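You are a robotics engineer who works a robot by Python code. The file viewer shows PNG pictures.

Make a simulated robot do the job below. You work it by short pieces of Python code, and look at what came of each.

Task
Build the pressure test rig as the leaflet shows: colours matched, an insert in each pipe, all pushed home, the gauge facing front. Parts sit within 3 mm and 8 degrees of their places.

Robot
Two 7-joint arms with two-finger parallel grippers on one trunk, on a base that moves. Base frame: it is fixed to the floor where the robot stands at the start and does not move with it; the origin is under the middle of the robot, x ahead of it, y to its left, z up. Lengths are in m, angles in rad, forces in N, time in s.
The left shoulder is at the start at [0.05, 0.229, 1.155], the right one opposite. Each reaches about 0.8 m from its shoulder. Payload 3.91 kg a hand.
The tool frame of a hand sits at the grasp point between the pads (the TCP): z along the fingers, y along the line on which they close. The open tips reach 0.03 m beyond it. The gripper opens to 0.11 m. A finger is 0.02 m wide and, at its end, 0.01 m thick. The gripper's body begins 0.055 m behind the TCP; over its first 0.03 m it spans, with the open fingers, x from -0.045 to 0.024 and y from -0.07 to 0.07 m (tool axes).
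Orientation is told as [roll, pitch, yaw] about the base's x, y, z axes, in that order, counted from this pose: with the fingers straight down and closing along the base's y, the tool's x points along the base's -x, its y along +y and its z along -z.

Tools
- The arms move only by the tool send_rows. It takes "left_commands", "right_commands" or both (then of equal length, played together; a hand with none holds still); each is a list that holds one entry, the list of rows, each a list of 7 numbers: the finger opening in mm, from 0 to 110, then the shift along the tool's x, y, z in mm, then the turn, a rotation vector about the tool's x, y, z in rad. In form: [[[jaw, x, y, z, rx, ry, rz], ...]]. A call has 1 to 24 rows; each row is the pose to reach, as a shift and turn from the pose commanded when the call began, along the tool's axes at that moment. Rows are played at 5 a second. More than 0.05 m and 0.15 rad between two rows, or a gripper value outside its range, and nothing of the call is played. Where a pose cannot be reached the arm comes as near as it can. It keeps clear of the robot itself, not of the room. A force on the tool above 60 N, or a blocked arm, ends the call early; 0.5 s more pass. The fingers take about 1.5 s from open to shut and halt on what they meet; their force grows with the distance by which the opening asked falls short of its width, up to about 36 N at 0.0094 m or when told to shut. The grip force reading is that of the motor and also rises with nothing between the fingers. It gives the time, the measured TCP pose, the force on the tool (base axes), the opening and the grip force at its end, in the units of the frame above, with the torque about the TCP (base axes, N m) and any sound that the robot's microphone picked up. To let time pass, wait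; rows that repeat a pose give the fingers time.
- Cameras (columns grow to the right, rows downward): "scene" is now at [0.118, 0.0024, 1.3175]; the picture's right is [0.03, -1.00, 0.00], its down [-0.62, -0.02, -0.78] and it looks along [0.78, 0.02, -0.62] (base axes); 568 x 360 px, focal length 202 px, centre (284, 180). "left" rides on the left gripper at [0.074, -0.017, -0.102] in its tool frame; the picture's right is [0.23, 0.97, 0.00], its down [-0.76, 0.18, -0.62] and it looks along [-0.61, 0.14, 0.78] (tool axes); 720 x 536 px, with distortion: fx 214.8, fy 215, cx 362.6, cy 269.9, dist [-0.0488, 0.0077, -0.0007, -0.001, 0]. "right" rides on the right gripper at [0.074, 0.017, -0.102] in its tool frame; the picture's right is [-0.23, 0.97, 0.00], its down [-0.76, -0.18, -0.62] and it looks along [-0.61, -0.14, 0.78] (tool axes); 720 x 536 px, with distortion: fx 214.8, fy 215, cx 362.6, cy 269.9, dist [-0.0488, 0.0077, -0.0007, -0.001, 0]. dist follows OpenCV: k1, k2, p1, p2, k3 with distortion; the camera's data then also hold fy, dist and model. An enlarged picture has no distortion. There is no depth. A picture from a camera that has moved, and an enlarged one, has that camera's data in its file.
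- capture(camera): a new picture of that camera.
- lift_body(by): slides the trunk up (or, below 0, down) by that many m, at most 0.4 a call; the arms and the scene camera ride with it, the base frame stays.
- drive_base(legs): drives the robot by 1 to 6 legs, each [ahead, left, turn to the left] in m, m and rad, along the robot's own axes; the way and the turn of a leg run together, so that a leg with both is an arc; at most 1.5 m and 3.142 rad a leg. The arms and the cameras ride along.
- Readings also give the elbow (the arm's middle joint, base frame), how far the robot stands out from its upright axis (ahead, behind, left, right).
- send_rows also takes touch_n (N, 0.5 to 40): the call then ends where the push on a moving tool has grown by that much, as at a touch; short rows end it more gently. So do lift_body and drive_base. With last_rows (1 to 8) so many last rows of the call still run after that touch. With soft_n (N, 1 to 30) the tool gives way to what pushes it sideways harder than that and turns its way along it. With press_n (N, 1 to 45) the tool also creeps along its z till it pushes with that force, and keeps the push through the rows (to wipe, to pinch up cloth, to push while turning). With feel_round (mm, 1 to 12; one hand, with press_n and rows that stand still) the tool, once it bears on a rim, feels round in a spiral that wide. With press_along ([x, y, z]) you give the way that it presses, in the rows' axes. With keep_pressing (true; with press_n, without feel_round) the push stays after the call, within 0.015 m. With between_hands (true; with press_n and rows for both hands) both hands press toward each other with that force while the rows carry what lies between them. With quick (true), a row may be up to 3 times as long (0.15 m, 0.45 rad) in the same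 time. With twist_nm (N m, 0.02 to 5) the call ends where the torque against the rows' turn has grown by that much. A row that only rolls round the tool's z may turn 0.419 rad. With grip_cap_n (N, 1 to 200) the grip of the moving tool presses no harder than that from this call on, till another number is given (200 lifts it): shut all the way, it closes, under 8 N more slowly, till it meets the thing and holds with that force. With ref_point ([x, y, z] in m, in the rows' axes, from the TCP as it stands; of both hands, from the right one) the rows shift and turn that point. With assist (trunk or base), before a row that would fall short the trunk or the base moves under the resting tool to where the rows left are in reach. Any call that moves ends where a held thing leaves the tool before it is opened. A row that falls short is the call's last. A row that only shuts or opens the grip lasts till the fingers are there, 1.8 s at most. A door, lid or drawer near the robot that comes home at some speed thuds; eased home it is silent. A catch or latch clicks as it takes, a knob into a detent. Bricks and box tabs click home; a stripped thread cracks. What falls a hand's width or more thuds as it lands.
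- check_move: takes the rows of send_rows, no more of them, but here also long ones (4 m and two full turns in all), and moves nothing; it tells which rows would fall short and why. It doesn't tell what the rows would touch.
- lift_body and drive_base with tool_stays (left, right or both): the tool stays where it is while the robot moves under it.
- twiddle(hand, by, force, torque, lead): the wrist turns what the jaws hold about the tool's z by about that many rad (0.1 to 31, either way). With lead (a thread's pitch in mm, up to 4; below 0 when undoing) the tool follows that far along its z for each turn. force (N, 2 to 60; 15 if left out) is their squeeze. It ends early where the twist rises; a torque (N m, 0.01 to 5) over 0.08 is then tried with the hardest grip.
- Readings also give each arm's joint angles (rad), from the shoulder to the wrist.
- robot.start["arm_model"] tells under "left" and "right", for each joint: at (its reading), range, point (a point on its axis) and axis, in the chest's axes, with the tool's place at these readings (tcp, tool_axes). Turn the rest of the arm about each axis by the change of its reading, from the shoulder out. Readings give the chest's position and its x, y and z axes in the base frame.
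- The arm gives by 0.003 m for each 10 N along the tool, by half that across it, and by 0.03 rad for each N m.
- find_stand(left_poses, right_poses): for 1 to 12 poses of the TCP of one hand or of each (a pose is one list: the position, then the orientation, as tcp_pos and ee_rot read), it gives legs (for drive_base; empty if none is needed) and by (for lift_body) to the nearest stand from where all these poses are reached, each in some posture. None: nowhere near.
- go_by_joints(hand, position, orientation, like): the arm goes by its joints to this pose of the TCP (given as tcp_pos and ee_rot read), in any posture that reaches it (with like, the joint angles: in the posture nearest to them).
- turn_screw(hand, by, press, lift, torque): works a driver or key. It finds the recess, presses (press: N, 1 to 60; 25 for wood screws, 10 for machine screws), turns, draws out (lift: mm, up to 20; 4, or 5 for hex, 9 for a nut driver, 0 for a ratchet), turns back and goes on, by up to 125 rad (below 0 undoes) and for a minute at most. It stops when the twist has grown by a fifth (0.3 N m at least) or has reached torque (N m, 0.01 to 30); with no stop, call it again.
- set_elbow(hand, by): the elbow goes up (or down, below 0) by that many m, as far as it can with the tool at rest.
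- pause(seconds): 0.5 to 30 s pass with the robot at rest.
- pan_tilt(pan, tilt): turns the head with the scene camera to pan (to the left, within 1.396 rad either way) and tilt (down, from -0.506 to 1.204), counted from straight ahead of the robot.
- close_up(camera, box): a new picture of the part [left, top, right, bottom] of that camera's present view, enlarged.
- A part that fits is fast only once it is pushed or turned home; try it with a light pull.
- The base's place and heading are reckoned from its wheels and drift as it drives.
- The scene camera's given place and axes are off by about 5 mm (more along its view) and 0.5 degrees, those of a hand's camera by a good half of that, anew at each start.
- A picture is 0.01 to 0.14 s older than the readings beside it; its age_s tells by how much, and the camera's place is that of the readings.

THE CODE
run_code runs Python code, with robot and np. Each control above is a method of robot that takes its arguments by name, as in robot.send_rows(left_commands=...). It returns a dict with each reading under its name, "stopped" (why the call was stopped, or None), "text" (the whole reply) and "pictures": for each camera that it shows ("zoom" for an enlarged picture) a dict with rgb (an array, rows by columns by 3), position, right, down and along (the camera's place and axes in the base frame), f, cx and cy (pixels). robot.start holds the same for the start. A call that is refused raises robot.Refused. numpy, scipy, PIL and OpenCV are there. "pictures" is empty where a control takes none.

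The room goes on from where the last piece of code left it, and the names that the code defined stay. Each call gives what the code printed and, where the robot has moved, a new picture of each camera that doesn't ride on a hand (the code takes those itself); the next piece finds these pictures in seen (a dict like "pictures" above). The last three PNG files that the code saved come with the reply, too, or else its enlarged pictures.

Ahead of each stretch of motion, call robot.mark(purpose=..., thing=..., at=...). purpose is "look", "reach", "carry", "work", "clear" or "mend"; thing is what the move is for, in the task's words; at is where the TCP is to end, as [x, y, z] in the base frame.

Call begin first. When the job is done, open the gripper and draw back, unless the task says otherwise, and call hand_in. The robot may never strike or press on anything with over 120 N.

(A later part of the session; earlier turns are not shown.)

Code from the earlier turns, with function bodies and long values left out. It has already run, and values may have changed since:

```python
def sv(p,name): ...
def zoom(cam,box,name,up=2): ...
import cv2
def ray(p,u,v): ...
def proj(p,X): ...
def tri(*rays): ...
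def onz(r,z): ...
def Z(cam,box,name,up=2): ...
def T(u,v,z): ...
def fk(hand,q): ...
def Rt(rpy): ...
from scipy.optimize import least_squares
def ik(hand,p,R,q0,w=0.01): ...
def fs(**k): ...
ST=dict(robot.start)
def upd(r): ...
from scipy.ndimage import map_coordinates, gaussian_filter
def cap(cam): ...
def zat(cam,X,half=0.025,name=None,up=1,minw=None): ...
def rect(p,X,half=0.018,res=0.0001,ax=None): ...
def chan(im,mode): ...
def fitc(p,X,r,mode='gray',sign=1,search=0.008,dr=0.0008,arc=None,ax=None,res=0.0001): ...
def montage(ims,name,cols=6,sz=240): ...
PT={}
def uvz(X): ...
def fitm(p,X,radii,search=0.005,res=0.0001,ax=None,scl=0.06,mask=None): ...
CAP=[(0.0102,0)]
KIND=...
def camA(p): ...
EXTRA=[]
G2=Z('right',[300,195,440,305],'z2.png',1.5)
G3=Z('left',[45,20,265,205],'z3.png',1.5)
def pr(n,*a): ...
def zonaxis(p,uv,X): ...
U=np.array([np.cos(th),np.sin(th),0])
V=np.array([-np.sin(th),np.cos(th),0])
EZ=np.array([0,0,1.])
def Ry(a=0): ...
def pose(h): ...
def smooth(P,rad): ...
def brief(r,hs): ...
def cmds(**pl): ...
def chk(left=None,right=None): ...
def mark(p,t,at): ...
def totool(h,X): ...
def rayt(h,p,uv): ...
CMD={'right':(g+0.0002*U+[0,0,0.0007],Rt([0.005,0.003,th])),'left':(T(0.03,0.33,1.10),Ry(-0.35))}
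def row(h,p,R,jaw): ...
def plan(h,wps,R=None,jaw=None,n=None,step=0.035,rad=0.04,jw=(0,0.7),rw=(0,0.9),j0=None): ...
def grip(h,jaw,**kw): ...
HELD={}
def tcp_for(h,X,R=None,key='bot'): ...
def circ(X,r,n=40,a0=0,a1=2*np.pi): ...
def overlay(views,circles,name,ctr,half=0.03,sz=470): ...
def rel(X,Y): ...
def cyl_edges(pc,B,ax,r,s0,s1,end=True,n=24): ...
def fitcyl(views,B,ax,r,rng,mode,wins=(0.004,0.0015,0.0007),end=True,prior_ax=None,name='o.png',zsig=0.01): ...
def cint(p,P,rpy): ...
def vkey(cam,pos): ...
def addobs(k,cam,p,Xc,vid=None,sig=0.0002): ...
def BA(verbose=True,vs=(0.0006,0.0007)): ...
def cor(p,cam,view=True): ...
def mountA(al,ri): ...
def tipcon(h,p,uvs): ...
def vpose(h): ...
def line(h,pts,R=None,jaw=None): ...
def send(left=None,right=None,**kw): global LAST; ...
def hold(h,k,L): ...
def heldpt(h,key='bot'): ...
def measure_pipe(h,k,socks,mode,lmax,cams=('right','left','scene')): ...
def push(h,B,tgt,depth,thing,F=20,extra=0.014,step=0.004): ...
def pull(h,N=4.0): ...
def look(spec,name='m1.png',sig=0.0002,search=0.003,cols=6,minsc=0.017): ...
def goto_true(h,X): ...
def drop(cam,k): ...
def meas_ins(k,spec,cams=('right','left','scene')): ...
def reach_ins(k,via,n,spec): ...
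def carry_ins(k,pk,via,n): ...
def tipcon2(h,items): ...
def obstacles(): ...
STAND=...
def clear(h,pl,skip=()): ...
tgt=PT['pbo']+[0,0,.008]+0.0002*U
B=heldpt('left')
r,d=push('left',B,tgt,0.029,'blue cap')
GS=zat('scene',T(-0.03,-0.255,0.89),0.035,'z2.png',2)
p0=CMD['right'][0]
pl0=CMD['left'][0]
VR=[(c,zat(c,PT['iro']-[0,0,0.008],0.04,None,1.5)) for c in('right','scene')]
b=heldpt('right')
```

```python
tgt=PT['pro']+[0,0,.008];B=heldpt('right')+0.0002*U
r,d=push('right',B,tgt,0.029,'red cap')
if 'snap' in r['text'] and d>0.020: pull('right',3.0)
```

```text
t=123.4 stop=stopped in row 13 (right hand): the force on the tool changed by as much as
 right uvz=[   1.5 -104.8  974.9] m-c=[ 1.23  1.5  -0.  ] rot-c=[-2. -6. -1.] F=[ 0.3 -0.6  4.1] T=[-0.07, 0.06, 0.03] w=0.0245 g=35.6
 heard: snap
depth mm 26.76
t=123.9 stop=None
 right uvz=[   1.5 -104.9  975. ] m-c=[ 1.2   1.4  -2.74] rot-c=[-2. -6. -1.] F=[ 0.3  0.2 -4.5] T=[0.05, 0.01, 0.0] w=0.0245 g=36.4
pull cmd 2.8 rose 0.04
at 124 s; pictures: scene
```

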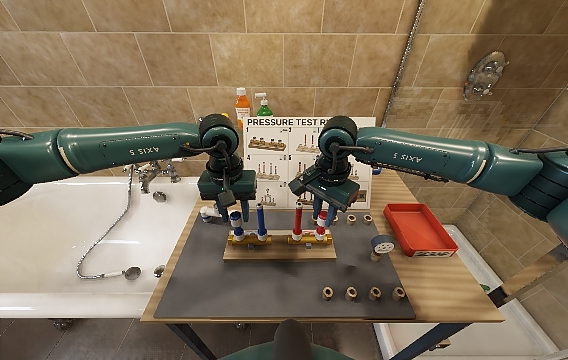

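```python
mark('clear','red cap',CMD['right'][0])
send(right=line('right',[CMD['right'][0]-EZ*0.002,CMD['right'][0]-EZ*0.002,CMD['right'][0]-EZ*0.002],jaw=38))
def dial_pts(p,seed):
    im=np.asarray(p['rgb']).astype(float);g=gaussian_filter(im,(1,1,0));ref=np.median(g[seed[1]-3:seed[1]+4,seed[0]-3:seed[0]+4].reshape(-1,3),0)
    m=(g.mean(2)>0.68*ref.mean())&(np.abs(g[...,2]/g[...,0]-ref[2]/ref[0])<0.15)
    n,lab=cv2.connectedComponents(m.astype('uint8'),connectivity=4);mm=(lab==lab[seed[1],seed[0]]).astype('uint8')
    c=max(cv2.findContours(mm,cv2.RETR_EXTERNAL,cv2.CHAIN_APPROX_NONE)[0],key=len);h=cv2.convexHull(c)
    m2=np.zeros_like(mm);cv2.fillConvexPoly(m2,h,1);c=cv2.findContours(m2,cv2.RETR_EXTERNAL,cv2.CHAIN_APPROX_NONE)[0][0][::6,0].astype(float)
    return c
def fit_dial(views,x0,fix_r=None):
    rs=[[ray(cor(p,c),*uv) for uv in pts] for c,p,pts in views]
    O=np.array([o for r_ in rs for o,d in r_]);D=np.array([d for r_ in rs for o,d in r_])
    def f(x):
        n=np.cos(x[3])*U+np.sin(x[3])*V+x[5]*EZ;n/=np.linalg.norm(n);t=((x[:3]-O)@n)/(D@n);P=O+D*t[:,None]
        w=np.abs(D@n)
        return np.r_[(np.linalg.norm(P-x[:3],axis=1)-x[4])/0.0002,x[5]/0.01,0 if fix_r is None else (x[4]-fix_r)/1e-5]
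    s=least_squares(f,x0,loss='cauchy',x_scale=[1e-3]*3+[.01,1e-3,.01]);x=s.x
    print('dial',np.round(uvz(x[:3])*1000,1),'normal angle from +U',round(np.degrees(x[3]),2),'r',round(x[4]*1000,2),'lean',round(x[5],4),'res',round(np.median(np.abs(s.fun))*.2,3));return x
dv=[('scene',GS,dial_pts(GS,(610,415))),('right',G2,dial_pts(G2,(215,258)))]
DX=fit_dial(dv,np.r_[0.7302,-0.2447,0.897,np.pi+0.1,0.023,0])
def vcirc(X,a,r,n=48):
    t=np.linspace(0,2*np.pi,n);e=-np.sin(a)*U+np.cos(a)*V;return X+r*(np.cos(t)[:,None]*e+np.sin(t)[:,None]*EZ)
nG=np.cos(DX[3])*U+np.sin(DX[3])*V
overlay([('scene',GS),('right',G2),('left',G3)],[(vcirc(DX[:3],DX[3],DX[4]),0,(0,255,0)),(vcirc(DX[:3]-0.0005*nG,DX[3],0.025),0,(255,255,0)),(vcirc(DX[:3]-0.022*nG,DX[3],0.025),0,(255,255,0)),((DX[:3]-0.011*nG)*[1,1,0]+[0,0,.853],0.0125,(255,0,255))],'o.png',DX[:3]-0.011*nG-[0,0,.015],0.05)
```

```text
t=124.6 stop=None
 right uvz=[   1.8 -105.1  975.3] m-c=[ 1.47  1.23 -0.44] rot-c=[-1. -5. -1.] F=[ 0.1  0.1 -1.3] T=[0.02, 0.0, 0.0] w=0.0375 g=0.0
 right_mean force: [-0.11, 0.04, -0.4]
dial [ -46.4 -252.7  896.3] normal angle from +U 179.39 r 22.43 lean 0.0009 res 0.094
at 125 s; pictures: scene, o.png
```

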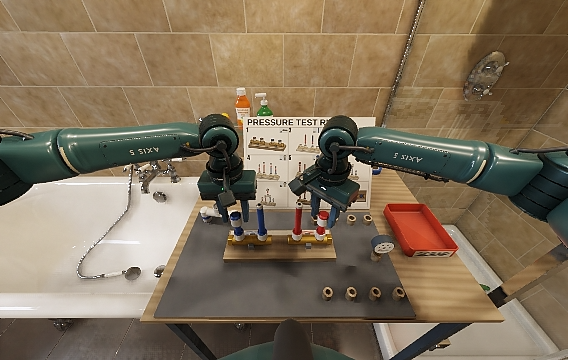

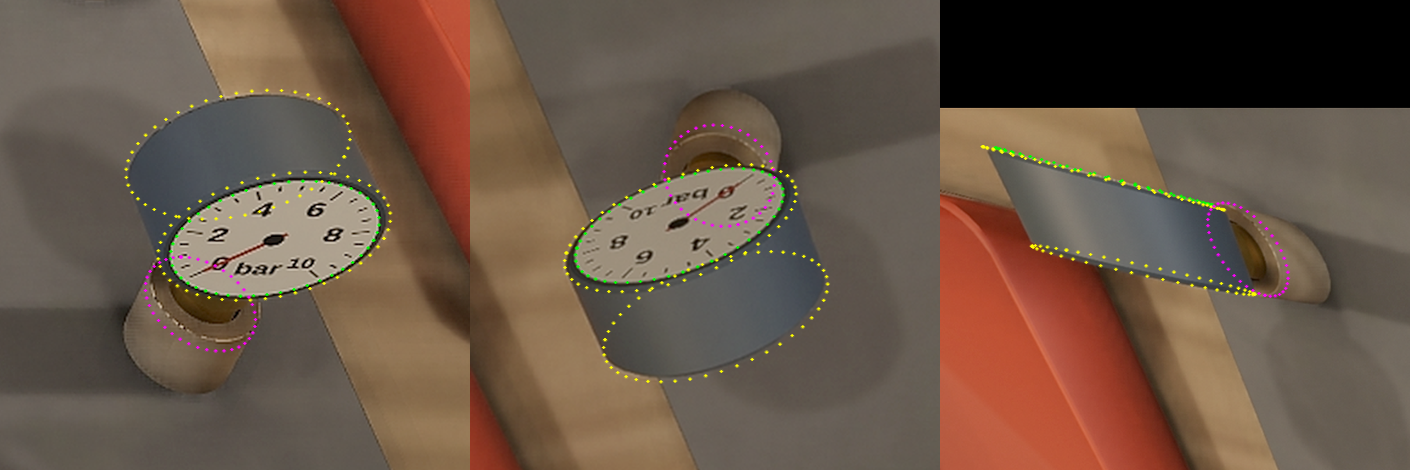

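```python
PT['gau']=DX[:3]-0.011*nG;aG=DX[3]-np.pi
d=PT['brB']-PT['brR'];aB=float(np.arctan2(-d@U,d@V));print(np.degrees(aB),np.degrees(aG))
STAND[0]=('pbo',0.968,.013);STAND[3]=('pro',0.968,.013)
gl=PT['brT']*[1,1,0]+[0,0,0.9165]-0.001*U;gr=PT['gau']+[0,0,0.010]
pr0=CMD['right'][0];pl0=CMD['left'][0]
rp_=plan('right',[pr0+0.04*EZ,np.r_[gr[:2],1.0],gr],Ry(aG),66,rad=0.04,n=14,rw=(0.15,0.7),jw=(0.2,0.6))
lp_=plan('left',[pl0+0.04*EZ,np.r_[gl[:2],1.0],gl],Ry(aB),40,rad=0.04,n=14,rw=(0.15,0.7))
clear('right',rp_);clear('left',lp_);chk(lp_,rp_)
```

```text
-9.378251074812967 -0.608002953923996
right 5f+ 3f+ 6f+ 13f+ 12f+ 20f+ 39f+ 58f+ 76f+ 74body 66body 63body 63body 63body
left 6f+ 5f- 4f- 12f- 13f- 19f- 34f- 49f- 38f+ 19f+ 7f+ 7f+ 5f+ 1f+
every row is in reach
at 125 s; pictures: scene
```

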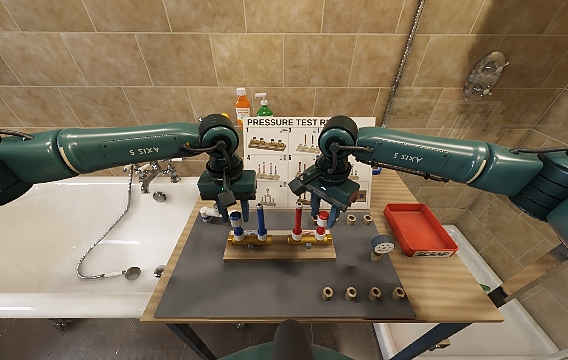

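```python
rp_=plan('right',[pr0+0.052*EZ,np.r_[gr[:2],1.0],gr],Ry(aG),66,rad=0.03,n=14,rw=(0.15,0.7),jw=(0.2,0.6))
lp_=plan('left',[pl0+0.052*EZ,np.r_[gl[:2],1.0],gl],Ry(aB),38,rad=0.03,n=14,rw=(0.15,0.7))
clear('right',rp_);clear('left',lp_)
mark('reach','bridge and gauge',gl)
send(lp_,rp_)
for k,p_ in(('cbo','pbo'),('cro','pro')): PT[k]=PT[p_]+[0,0,0.008+0.0075];KIND[k]=CAP
EXTRA.append(lambda D,CC:[(D['c'+k]-D['p'+k])[i]/0.0005 for k in('bo','ro') if 'c'+k in D for i in(0,1)])
KIND['brT']=[(0.0091,0),(0.0114,0)]
look({'left':['brT','brR','brB'],'scene':['cbo','cro','ibi','iri']});BA(['cbo','cro','brT','brR','brB'])
P_,R_=vpose('left')
for k in('brT','brR','brB'): print(k,R_.T@(PT[k]-P_)*1000)
P_,R_=vpose('right');cap('right');P_,R_=vpose('right');print('gauge',R_.T@(PT['gau']-P_)*1000)
LB1=zat('left',PT['brT']-[0,0,.02],0.06,'z1.png',1.3);GR1=zat('right',PT['gau'],0.045,'z2.png',1.3)
```

```text
right 5f+ 5f+ 11f+ 23f+ 19f+ 20f+ 36f+ 56f+ 75f+ 76body 66body 63body 63body 63body
left 6f+ 6f+ 9f- 21f- 21f- 21f- 31f- 48f- 43f+ 22f+ 7f+ 6f+ 5f+ 1f+
t=127.9 stop=None
 left uvz=[ 91.6 181.9 915.1] m-c=[ 1.54  0.8  -1.4 ] rot-c=[1. 4. 4.] F=[0.2 0.  0.2] T=[0.04, 0.0, -0.03] w=0.0377 g=0.0
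 right uvz=[ -36.3 -251.2  905.3] m-c=[-0.92  1.62 -0.97] rot-c=[-2. -3. -0.] F=[-0.1 -0.7  0.7] T=[-0.06, 0.0, 0.02] w=0.0657 g=0.0
brT left off [-0.21  0.4 ] r [ 9.24 11.28] 0.0244 
brR left off [-0.42  0.27] r [9.03] 0.0209 
brB left off [-0.39  0.77] r [9.02] 0.0235 
cbo scene off [0.73 0.36] r [10.01] 0.0239 
cro scene off [ 0.71 -0.19] r [9.97] 0.0235 
ibi scene off [-0.01  0.02] r [3.99] 0.03 
iri scene off [ 0.1  -0.01] r [4.01] 0.03 
brB [ 98.3 225.4 884.9] [0.1 0.1 0.  0.  0.  0.1 0.  0.1]
brR [ 83.6 136.7 884.9] [0.  0.1 0.  0.1 0.1]
brT [ 90.9 181.1 907. ] [0.  0.  0.  0.1]
cbo [  0.6 104.5 967.3] [0.]
cro [   0.8 -105.6  967.3] [0.]
rms 0.043
brT [ 0.3281 -0.2421  9.7065]
brR [  0.3035 -45.2755  31.6928]
brB [ 0.0887 44.7203 31.7382]
gauge [ 0.9919 -2.0109  8.7107]
at 128 s; pictures: scene, m1.png, z1.png, z2.png
```

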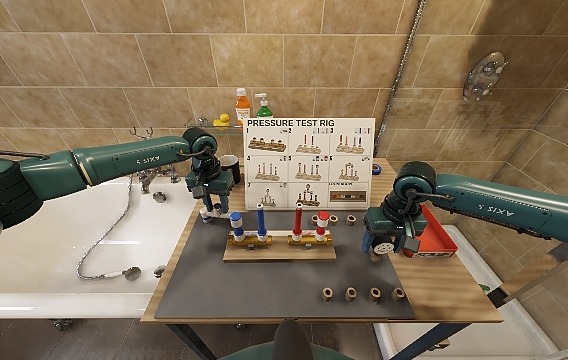

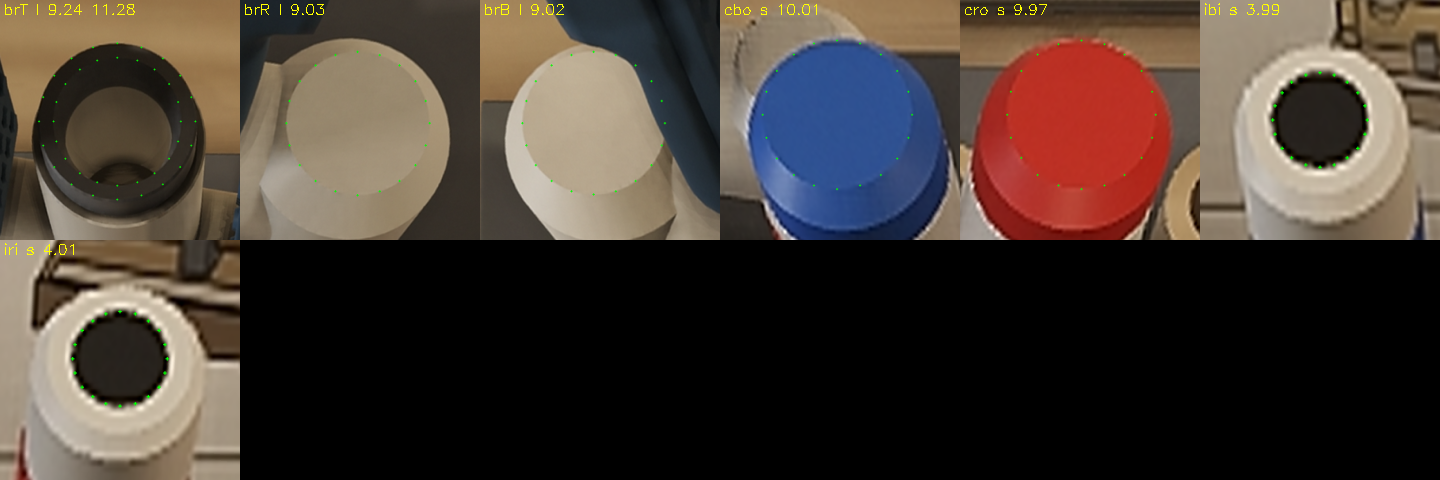

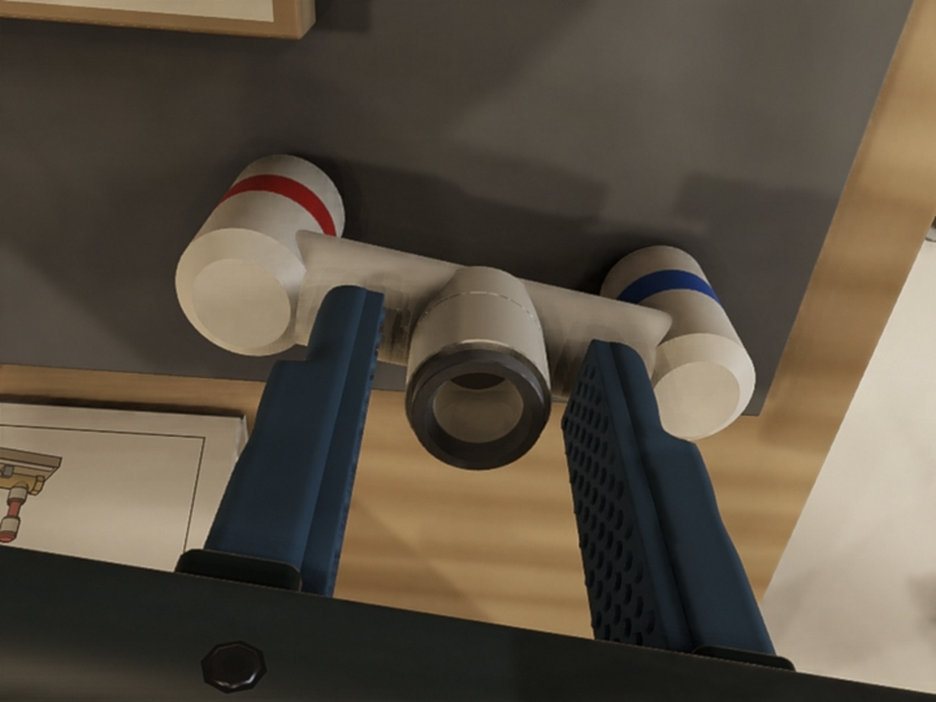

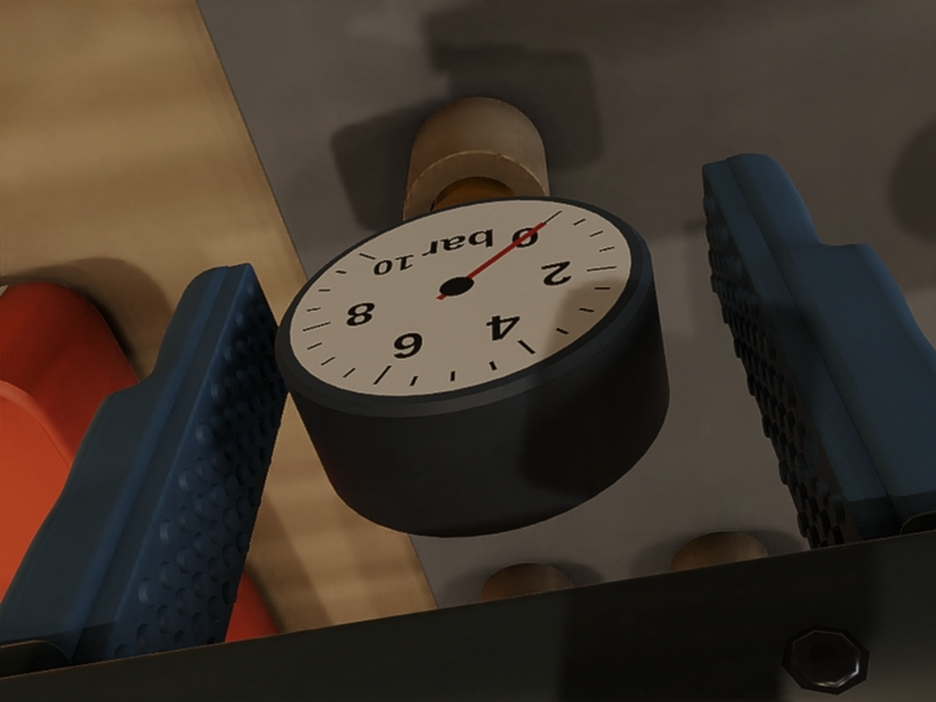

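```python
P_,R_=vpose('left');BR={k:R_.T@(PT[k]-P_) for k in('brT','brR','brB')}
hold('left','brT',0.074)
grip('left',0)
mid=(PT['pbi']+PT['pri'])/2+[0,0,0.008]
tl=tcp_for('left',mid+[0,0,0.007])-0.0005*U
pl0=CMD['left'][0]
lp_=plan('left',[np.r_[pl0[:2],1.10],tl+0.022*EZ,tl],Ry(-0.002),0,rad=0.07,n=18,rw=(0.15,0.8))
print(np.round([uvz(x[0])*1000 for x in lp_])[5:]);chk(lp_)
```

```text
held [0.3 0.2 9.7] [ 0.1  0.2 83.7]
t=128.6 stop=None
 left uvz=[ 91.6 181.9 915.3] m-c=[ 1.54  0.8  -1.2 ] rot-c=[1. 4. 4.] F=[ 0.6 -0.5  0.5] T=[0.01, -0.02, -0.02] w=0.0249 g=36.1
 left_mean force: [0.21, 0.33, 0.08]
[[  90.  181. 1037.]
 [  88.  176. 1063.]
 [  81.  163. 1086.]
 [  71.  143. 1099.]
 [  59.  119. 1104.]
 [  47.   95. 1106.]
 [  35.   70. 1107.]
 [  24.   47. 1108.]
 [  14.   28. 1108.]
 [   7.   12. 1106.]
 [   2.    2. 1101.]
 [   0.   -1. 1093.]
 [   0.   -1. 1090.]]
every row is in reach
at 129 s; pictures: scene
```

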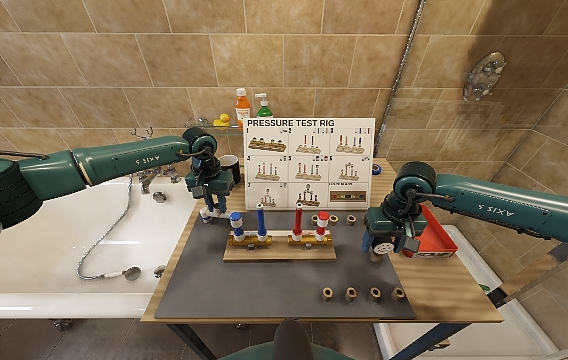

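```python
mark('carry','bridge',tl)
send(lp_)
look({'left':['cbo','cro'],'scene':['cbo','cro']});BA(False)
P_,R_=vpose('left');ims=[]
for k in('brT','brR','brB'):
    X=P_+R_@BR[k];p=zat('left',X);Xc,rr,sc_,vis=fitm(cor(p,'left'),X,KIND[k],search=0.003,scl=0.03);print(k,R_.T@(Xc-P_)*1000,rr*1000,sc_);ims.append((k,vis));BR[k]=R_.T@(Xc-P_)
montage(ims,'m2.png',3)
legs={k:P_+R_@(BR[k]+[0,0,0.052]) for k in('brR','brB')}
print(rel(legs['brR'],PT['pri']+[0,0,.008]),rel(legs['brB'],PT['pbi']+[0,0,.008]))
VB=[(c,zat(c,mid+[0,0,0.02],0.065,None,2)) for c in('left','scene')]
overlay(VB,[(PT['pri'],0.0075,(0,255,0)),(PT['pbi'],0.0075,(0,255,0)),(legs['brR'],0.0115,(255,255,0)),(legs['brB'],0.0115,(255,255,0))],'o1.png',mid+[0,0,.02],0.075,750)
```

```text
t=132.5 stop=None
 left uvz=[   2.8   -0.8 1089.9] m-c=[ 2.61 -0.06  0.1 ] rot-c=[-0.  5.  7.] F=[-0.2  0.8 -0.1] T=[-0.04, -0.02, -0.01] w=0.0249 g=35.5
cbo left off [0.17 0.25] r [10.] 0.0286 
cro left off [0.42 0.16] r [10.02] 0.0293 
cbo scene off [ 0.02 -0.08] r [9.97] 0.0281 
cro scene off [ 0.06 -0.03] r [9.98] 0.0229 
brT [ 0.4407 -0.2553  9.7069] [ 9.1303 11.2125] 0.026109707789419172
brR [  0.433  -45.0728  31.693 ] [8.9495] 0.016592727099818003
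brB [ 0.2208 44.6067 31.7389] [8.9454] 0.02656738187712853
[1.62 0.02 7.44] [ 1.51 -0.33  7.26]
at 133 s; pictures: scene, m1.png, m2.png, o1.png
```

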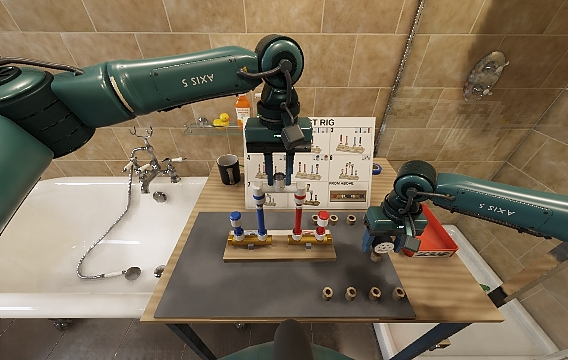

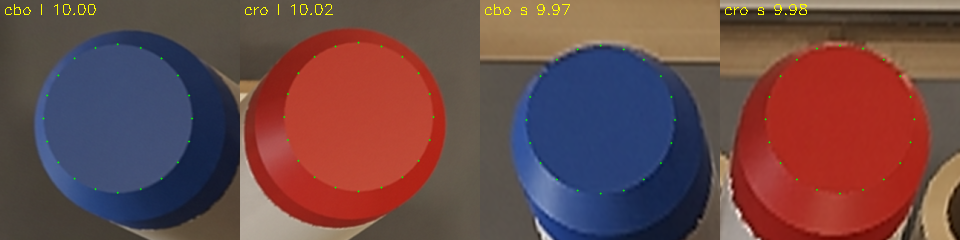

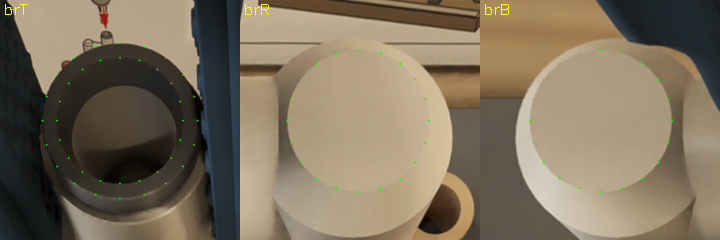

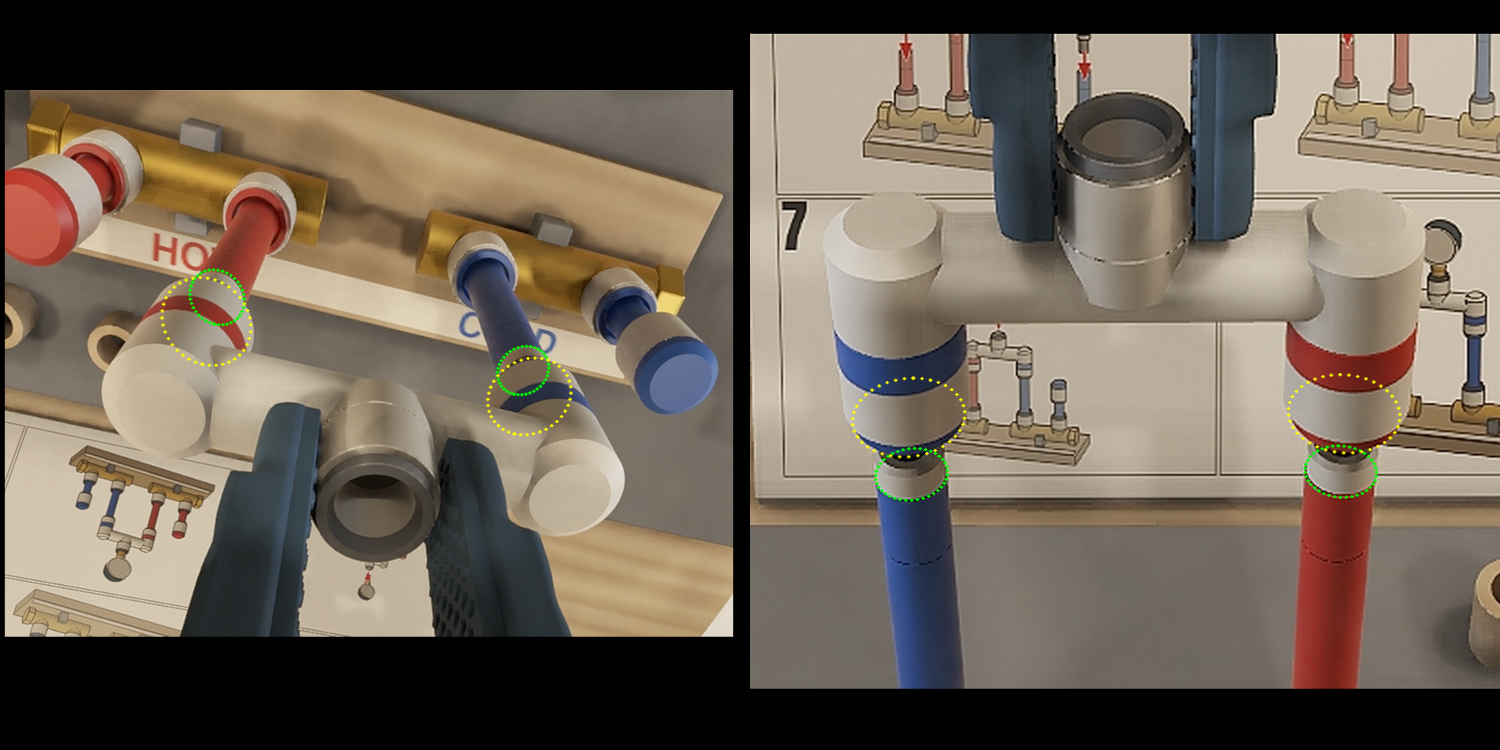

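```python
B=(legs['brR']+legs['brB'])/2+0.0001*U
r,d=push('left',B,mid,0.028,'bridge',F=28,extra=0.017)
cap('scene');zat('scene',mid,0.07,'z1.png',2);
```

```text
t=135.8 stop=stopped in row 14 (left hand): the force on the tool changed by as much as 
 left uvz=[   0.5   -1.3 1052.3] m-c=[ 1.99 -0.67 -0.  ] rot-c=[-3.  3.  8.] F=[-2.8  0.4 -1.1] T=[-0.06, 0.05, 0.07] w=0.0249 g=35.7
 heard: snap
depth mm 29.32
at 136 s; pictures: scene, z1.png
```

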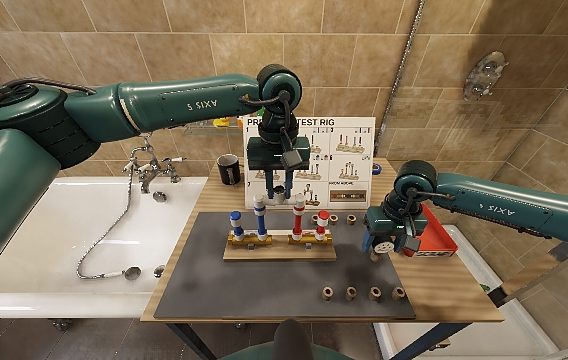

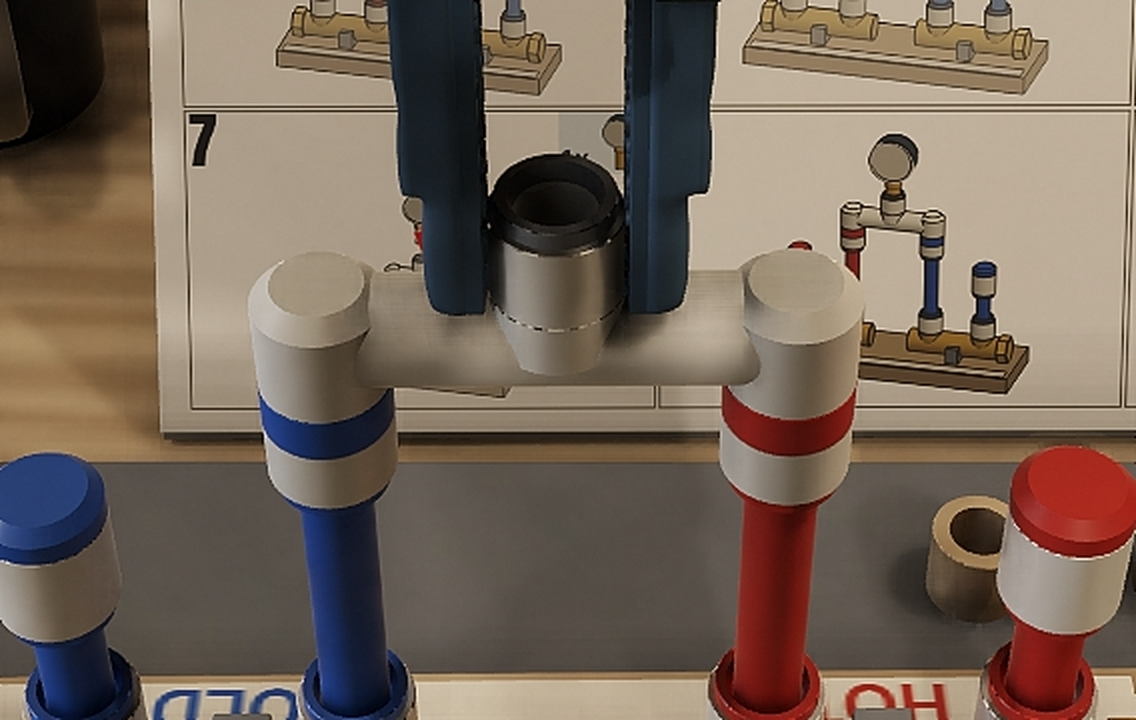

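```python
r=pull('left',3.2)
mark('clear','bridge',CMD['left'][0])
send(left=line('left',[CMD['left'][0]-EZ*0.001]*3,jaw=38))
```

```text
t=136.3 stop=None
 left uvz=[   0.4   -1.3 1052.3] m-c=[ 1.89 -0.65 -1.28] rot-c=[-3.  3.  8.] F=[-0.7 -0.  -4.9] T=[-0.01, -0.05, -0.01] w=0.0249 g=36.1
pull cmd 1.3 rose -0.08
t=137.7 stop=None
 left uvz=[   1.9   -1.3 1054.3] m-c=[ 3.45 -0.61  1.72] rot-c=[-3.  3.  8.] F=[-1.   0.4  0.4] T=[-0.03, -0.01, 0.01] w=0.0377 g=0.1
 left_mean force: [0.09, -0.03, 0.35]
at 138 s; pictures: scene
```

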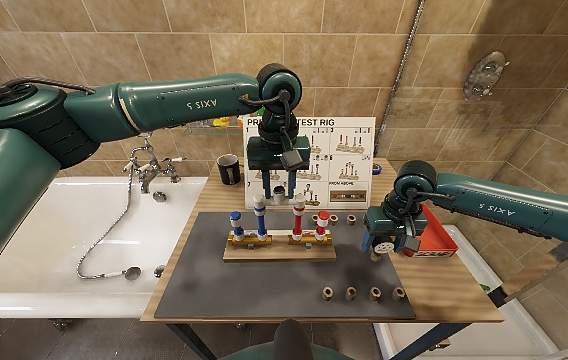

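```python
for k,src,dz in(('tee',None,0.0455),('eR','pri',0.0235),('eB','pbi',0.0235)):
    PT[k]=(mid if src is None else PT[src]+[0,0,.008])+[0,0,dz]
KIND['tee']=KIND['brT'];KIND['eR']=KIND['eB']=[(0.009,0)]
look({'left':['tee','eR','eB','cbo','cro'],'scene':['tee','eR','eB','cbo','cro']});BA(['tee','eR','eB','cbo','cro'])
cap('right');GR1=zat('right',PT['gau'],0.045,'z2.png',1.3)
uv=proj(cor(GR1,'right'),DX[:3]+0.006*EZ)[0];seed=(int(uv[0]),int(uv[1]))
pts_=dial_pts(GR1,seed)
DX2=fit_dial([('right',GR1,pts_)],DX,fix_r=DX[4])
P_,R_=vpose('right');n2=np.cos(DX2[3])*U+np.sin(DX2[3])*V
print('gauge in tool',R_.T@(DX2[:3]-0.011*n2-P_)*1000,R_.T@n2)
overlay([('right',GR1)],[(vcirc(DX2[:3],DX2[3],DX2[4]),0,(0,255,0))],'o.png',DX2[:3],0.04,600)
```

```text
tee left off [-1.23 -0.61] r [ 9.08 11.09] 0.0248 
eR left off [-1.16 -0.21] r [8.91] 0.0201 
eB left off [-1.28 -0.98] r [8.9] 0.0264 
cbo left off [-1.6  -1.72] r [9.89] 0.0283 
cro left off [-1.57  0.33] r [9.9] 0.0292 
tee scene off [1.21 0.08] r [ 9.17 11.17] 0.0269 
eR scene off [ 1.08 -0.04] r [9.04] 0.0221 
eB scene off [0.98 0.17] r [9.] 0.0248 
cbo scene off [ 0.12 -0.05] r [9.97] 0.0282 
cro scene off [ 0.1  -0.05] r [9.96] 0.024 
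cbo [  0.5 104.4 967.1] [0.1 0.1 0.1 0. ]
cro [   1.  -105.6  966.8] [0.  0.  0.1 0. ]
eB [   0.8   44.5 1022.8] [0. 0.]
eR [   1.1  -45.6 1022.8] [0. 0.]
tee [   1.    -0.6 1044.8] [0. 0.]
rms 0.043
dial [ -45.4 -252.3  896. ] normal angle from +U 179.68 r 22.43 lean -0.0002 res 0.059
gauge in tool [-0.0778 -1.5616  8.9659] [ 1.     -0.0036 -0.0027]
at 138 s; pictures: m1.png, z2.png, o.png
```

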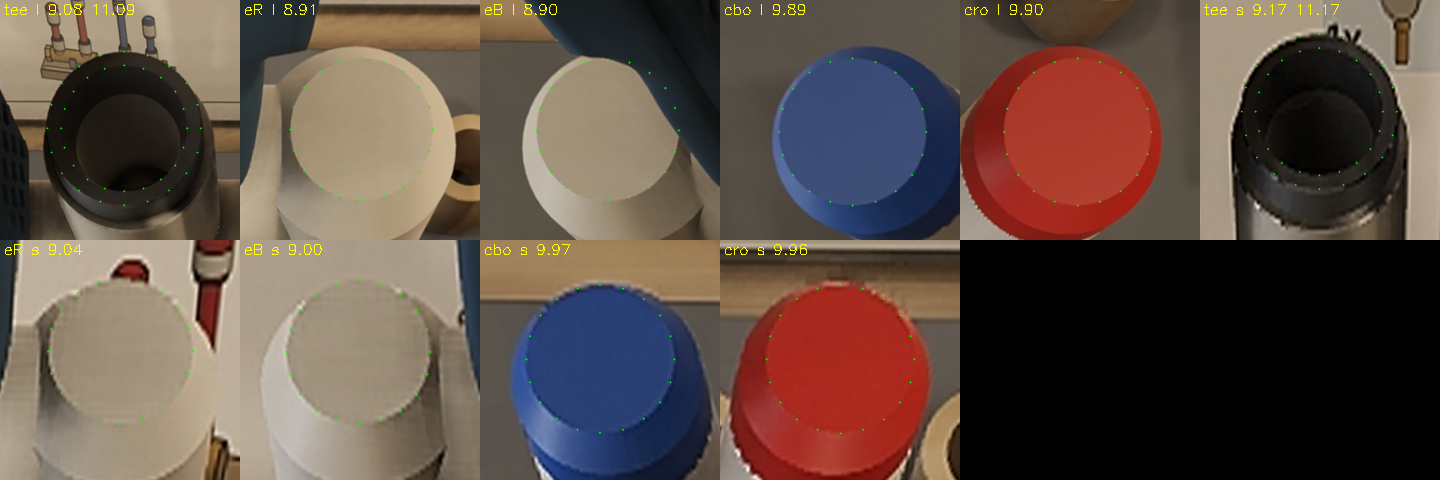

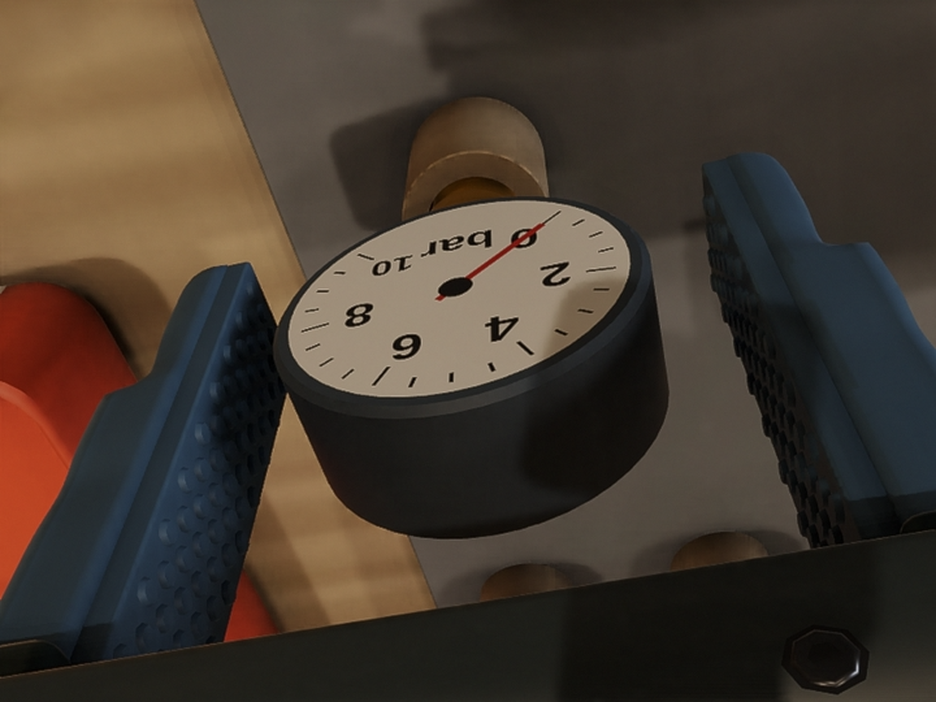

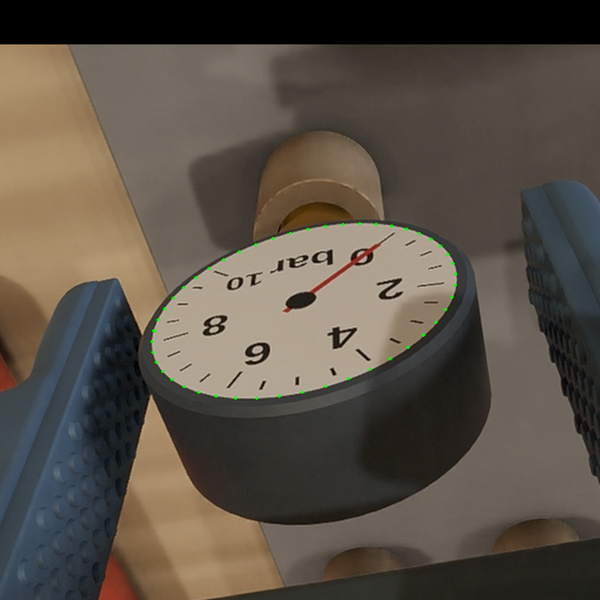

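```python
mark('reach','gauge',CMD['right'][0]-0.0015*V)
gc=CMD['right'][0]-0.0015*V
send(right=[(gc,CMD['right'][1],56),(gc,CMD['right'][1],0)])
cap('right');GR2=zat('right',PT['gau'],0.045,'z2.png',1.3)
def dial_now(p,guess,ang):
    uv=proj(cor(p,'right'),guess+0.006*EZ)[0]
    x=fit_dial([('right',p,dial_pts(p,(int(uv[0]),int(uv[1]))))],np.r_[guess,ang,DX[4],0],fix_r=DX[4])
    P_,R_=vpose('right');n=np.cos(x[3])*U+np.sin(x[3])*V
    c=R_.T@(x[:3]-0.011*n-P_);print('gauge in tool',c*1000,R_.T@n);return x,c
DX3,gct=dial_now(GR2,DX2[:3],DX2[3])
HELD['right']=dict(top=gct,bot=gct+[0,0,0.063])
STAND[:]=[('pbo',0.968,.013),('pro',0.968,.013),('eB',1.023,.013),('eR',1.023,.013),('tee',1.045,.013)]
RG=Ry(-np.pi)
tr=tcp_for('right',PT['tee']+[0,0,0.008],RG)
pr0=CMD['right'][0];pl0=CMD['left'][0]
rp_=plan('right',[np.r_[pr0[:2],1.135],tr+0.02*EZ,tr],None,0,rad=0.12,n=24,j0=0)
inc=np.r_[0.05,0.11,np.full(20,0.143),0.08,0.03];inc*=(np.pi+aG)/inc.sum()
rp_=[(p,Ry(aG-a),0) for (p,_,_),a in zip(rp_,np.cumsum(inc))]
lp_=plan('left',[pl0+0.045*EZ,T(-0.09,0.30,1.10)],Ry(0),60,rad=0.025,n=13,jw=(0.3,1));lp_+=[lp_[-1]]*11
clear('right',[(a,b,49) for a,b,c in rp_]);clear('left',lp_);chk(lp_,rp_)
print(np.round([uvz(x[0])*1000 for x in rp_])[8:].T)
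```

```text
t=138.8 stop=None
 right uvz=[ -35.4 -253.1  905.5] m-c=[-0.04  1.26 -0.77] rot-c=[-2. -3. -0.] F=[-0.8 -0.2  2.3] T=[-0.04, -0.02, 0.04] w=0.0488 g=35.8
dial [ -46.7 -253.1  896.3] normal angle from +U 179.66 r 22.43 lean 0.0002 res 0.066
gauge in tool [ 0.0237 -0.0566  8.9551] [ 1.     -0.0049 -0.0023]
right 66body 68body 69body 72body 82body 95f+ 99f+ 108f+ 119f+ 130f+ 139f+ 143f+ 133f+ 117f- 102f- 92f- 76f- 68f- 65f- 64f- 61f- 58f- 54f- 51f-
left 5f+ 5f- 17f- 23f- 37f- 50f- 71f- 98f- 122f- 141f- 159f- 173f- 181f- 183f- 183f- 183f- 183f- 183f- 183f- 183f- 183f- 183f- 183f- 183f-
every row is in reach
[[ -34.  -32.  -30.  -27.  -24.  -20.  -17.  -13.  -10.   -7.   -4.   -2.   -0.    1.    1.    1.]
 [-244. -233. -216. -195. -172. -149. -124. -100.  -76.  -55.  -37.  -23.  -11.   -3.   -1.   -1.]
 [1075. 1097. 1114. 1127. 1135. 1139. 1140. 1141. 1141. 1141. 1140. 1139. 1136. 1133. 1128. 1125.]]
at 139 s; pictures: scene, z2.png
```

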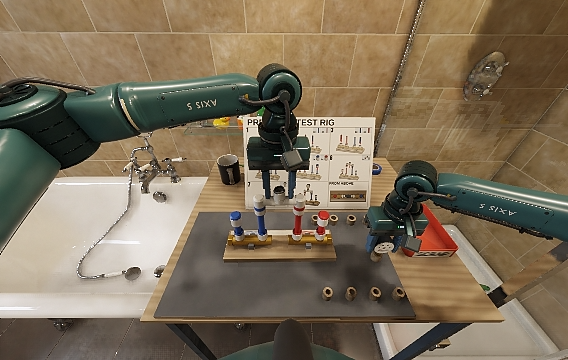

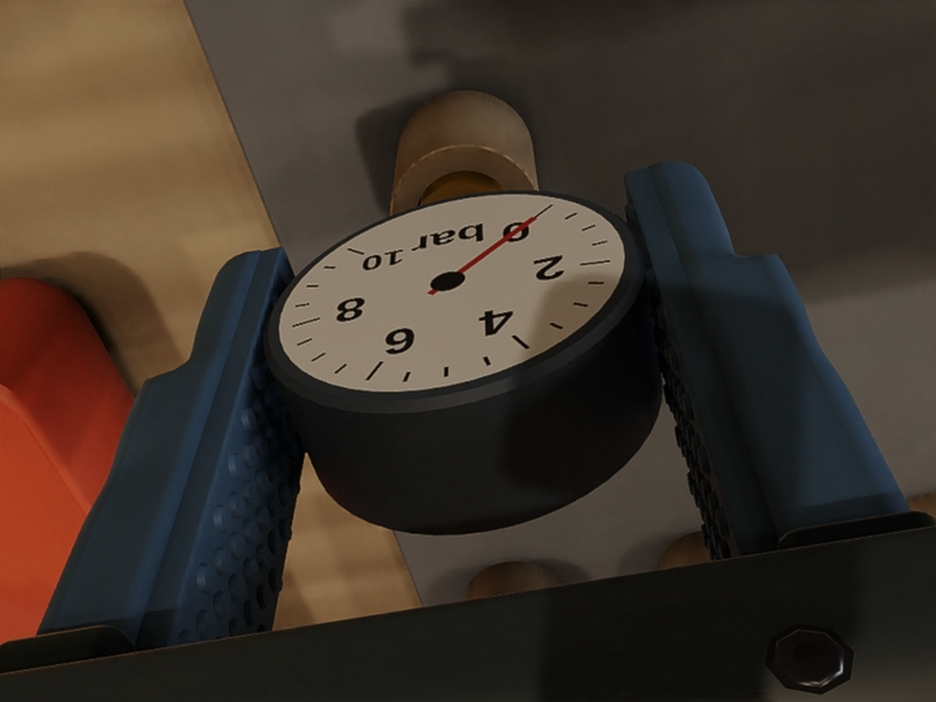

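```python
mark('carry','gauge',tr)
send(lp_,rp_)
look({'right':['eR','eB','cbo','cro'],'scene':['eR','eB','cbo','cro']});BA(False)
b=heldpt('right');print(rel(b,PT['tee']))
VG=[(c,zat(c,PT['tee']+[0,0,0.02],0.04,None,1.6)) for c in('right','scene','left')]
overlay(VG,[(PT['tee'],0.0114,(0,255,0)),(b,0.0075,(255,255,0))],'o1.png',PT['tee']+[0,0,.015],0.035,500)
print(ST['right_joint angles'],ST['chest position'])
```

```text
t=144.0 stop=None
 left uvz=[ -87.9  300.3 1101.5] m-c=[2.15 0.27 1.5 ] rot-c=[-3.  2.  4.] F=[1.1 0.2 0.1] T=[0.02, -0.03, -0.02] w=0.0591 g=0.1
 right uvz=[   0.9    0.7 1121. ] m-c=[-0.14  1.39 -3.78] rot-c=[-3.  2.  1.] F=[-0.   0.2 -0.6] T=[-0.03, 0.02, 0.0] w=0.0488 g=35.2
eR right off [ 2.05 -0.71] r [9.01] 0.0188 
eB right off [ 1.97 -0.53] r [8.99] 0.0264 
cbo right off [ 2.51 -0.73] r [10.] 0.0287 
cro right off [ 2.34 -0.84] r [10.02] 0.03 
eR scene off [ 0.22 -0.21] r [9.] 0.024 
eB scene off [ 0.24 -0.18] r [8.99] 0.0209 
cbo scene off [ 0.17 -0.19] r [9.96] 0.0282 
cro scene off [ 0.17 -0.25] r [9.97] 0.0224 
[-0.81  2.13  5.45]
[2.009, 0.152, -1.676, 1.412, -1.14, 1.611, 1.211] [0.2866, -0.0986, 1.1624]
at 144 s; pictures: scene, m1.png, o1.png
```

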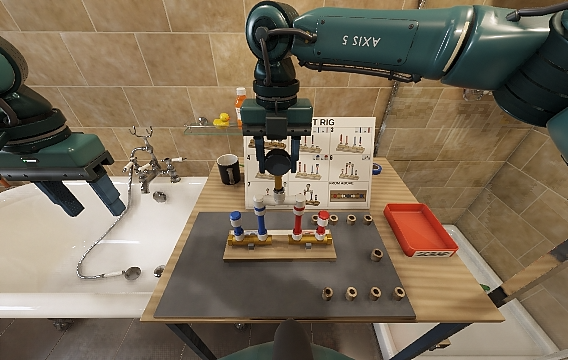

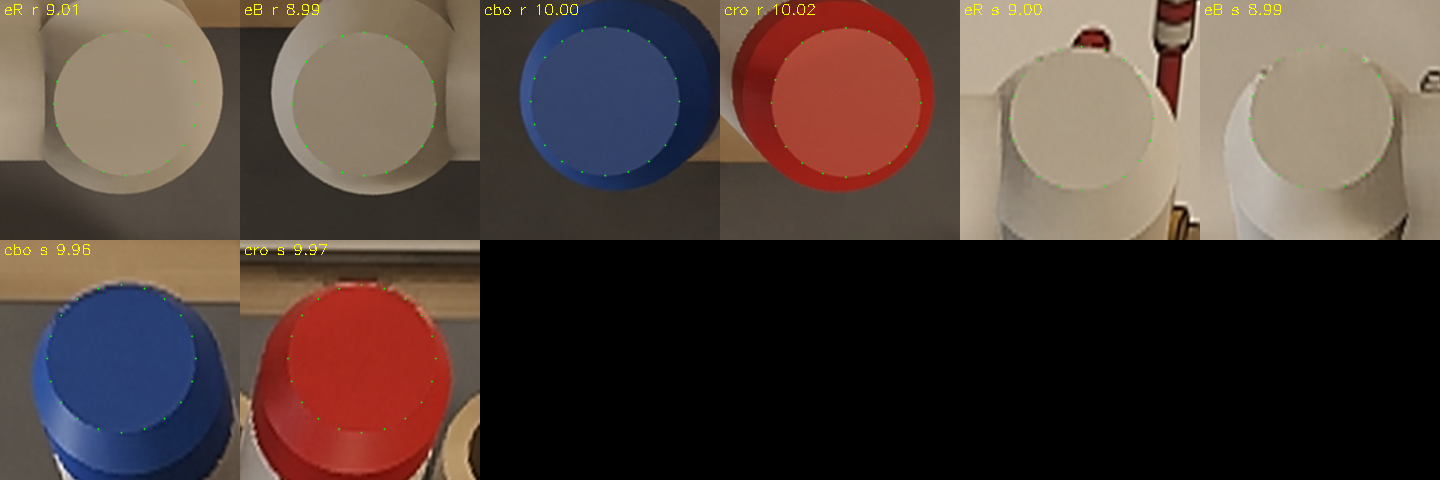

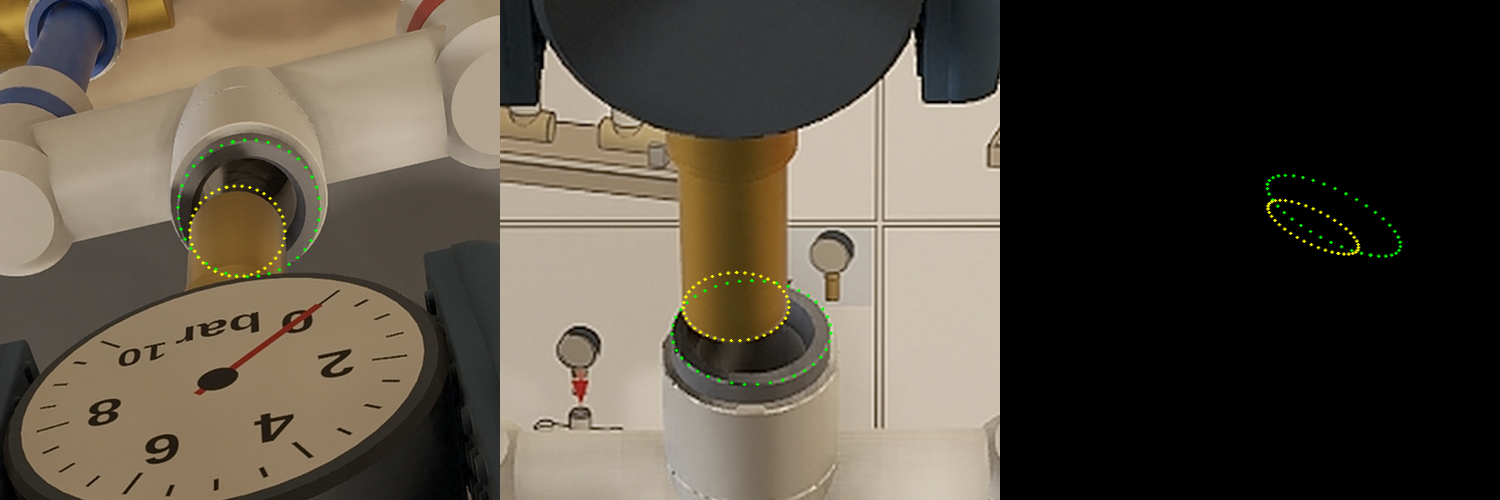

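```python
look({'right':['tee'],'scene':['tee']},minsc=0.014);BA(['tee','eR','eB'])
b=heldpt('right')
B,ax=fitcyl(VG[:2],b,EZ,0.0075,[(0.001,0.010),(0.004,0.024)],'any',wins=(0.001,0.0006),prior_ax=0.005,zsig=0.002)
print('pred',rel(b,PT['tee']),'meas',rel(B,PT['tee']))
P_,R_=vpose('right');GR3=zat('right',P_+R_@gct,0.045,None,1.3)
DX4,c4=dial_now(GR3,P_+R_@(gct+[0.011,0,0]),0.0)
```

```text
tee right off [-0.33  0.11] r [ 9.2  11.69] 0.0222 
tee scene off [-0.37 -0.07] r [ 9.02 11.41] 0.0189 
eB [   1.4   44.3 1022.5] [0.1 0.  0.  0. ]
eR [   1.7  -45.8 1022.5] [0. 0. 0. 0.]
tee [   1.5   -0.7 1044.5] [0.1 0.1 0.1 0.2]
rms 0.044
cyl tilt(u,v) [ 1.  -0.2] medres mm 0.063
pred [-0.56  2.1   5.3 ] meas [-1.17  2.31  5.7 ]
dial [  11.5    1.7 1112.5] normal angle from +U 0.13 r 22.43 lean 0.0027 res 0.036
gauge in tool [-0.4464 -0.0985  9.2933] [ 1.     -0.0002 -0.0008]
at 144 s; pictures: m1.png, o.png
```

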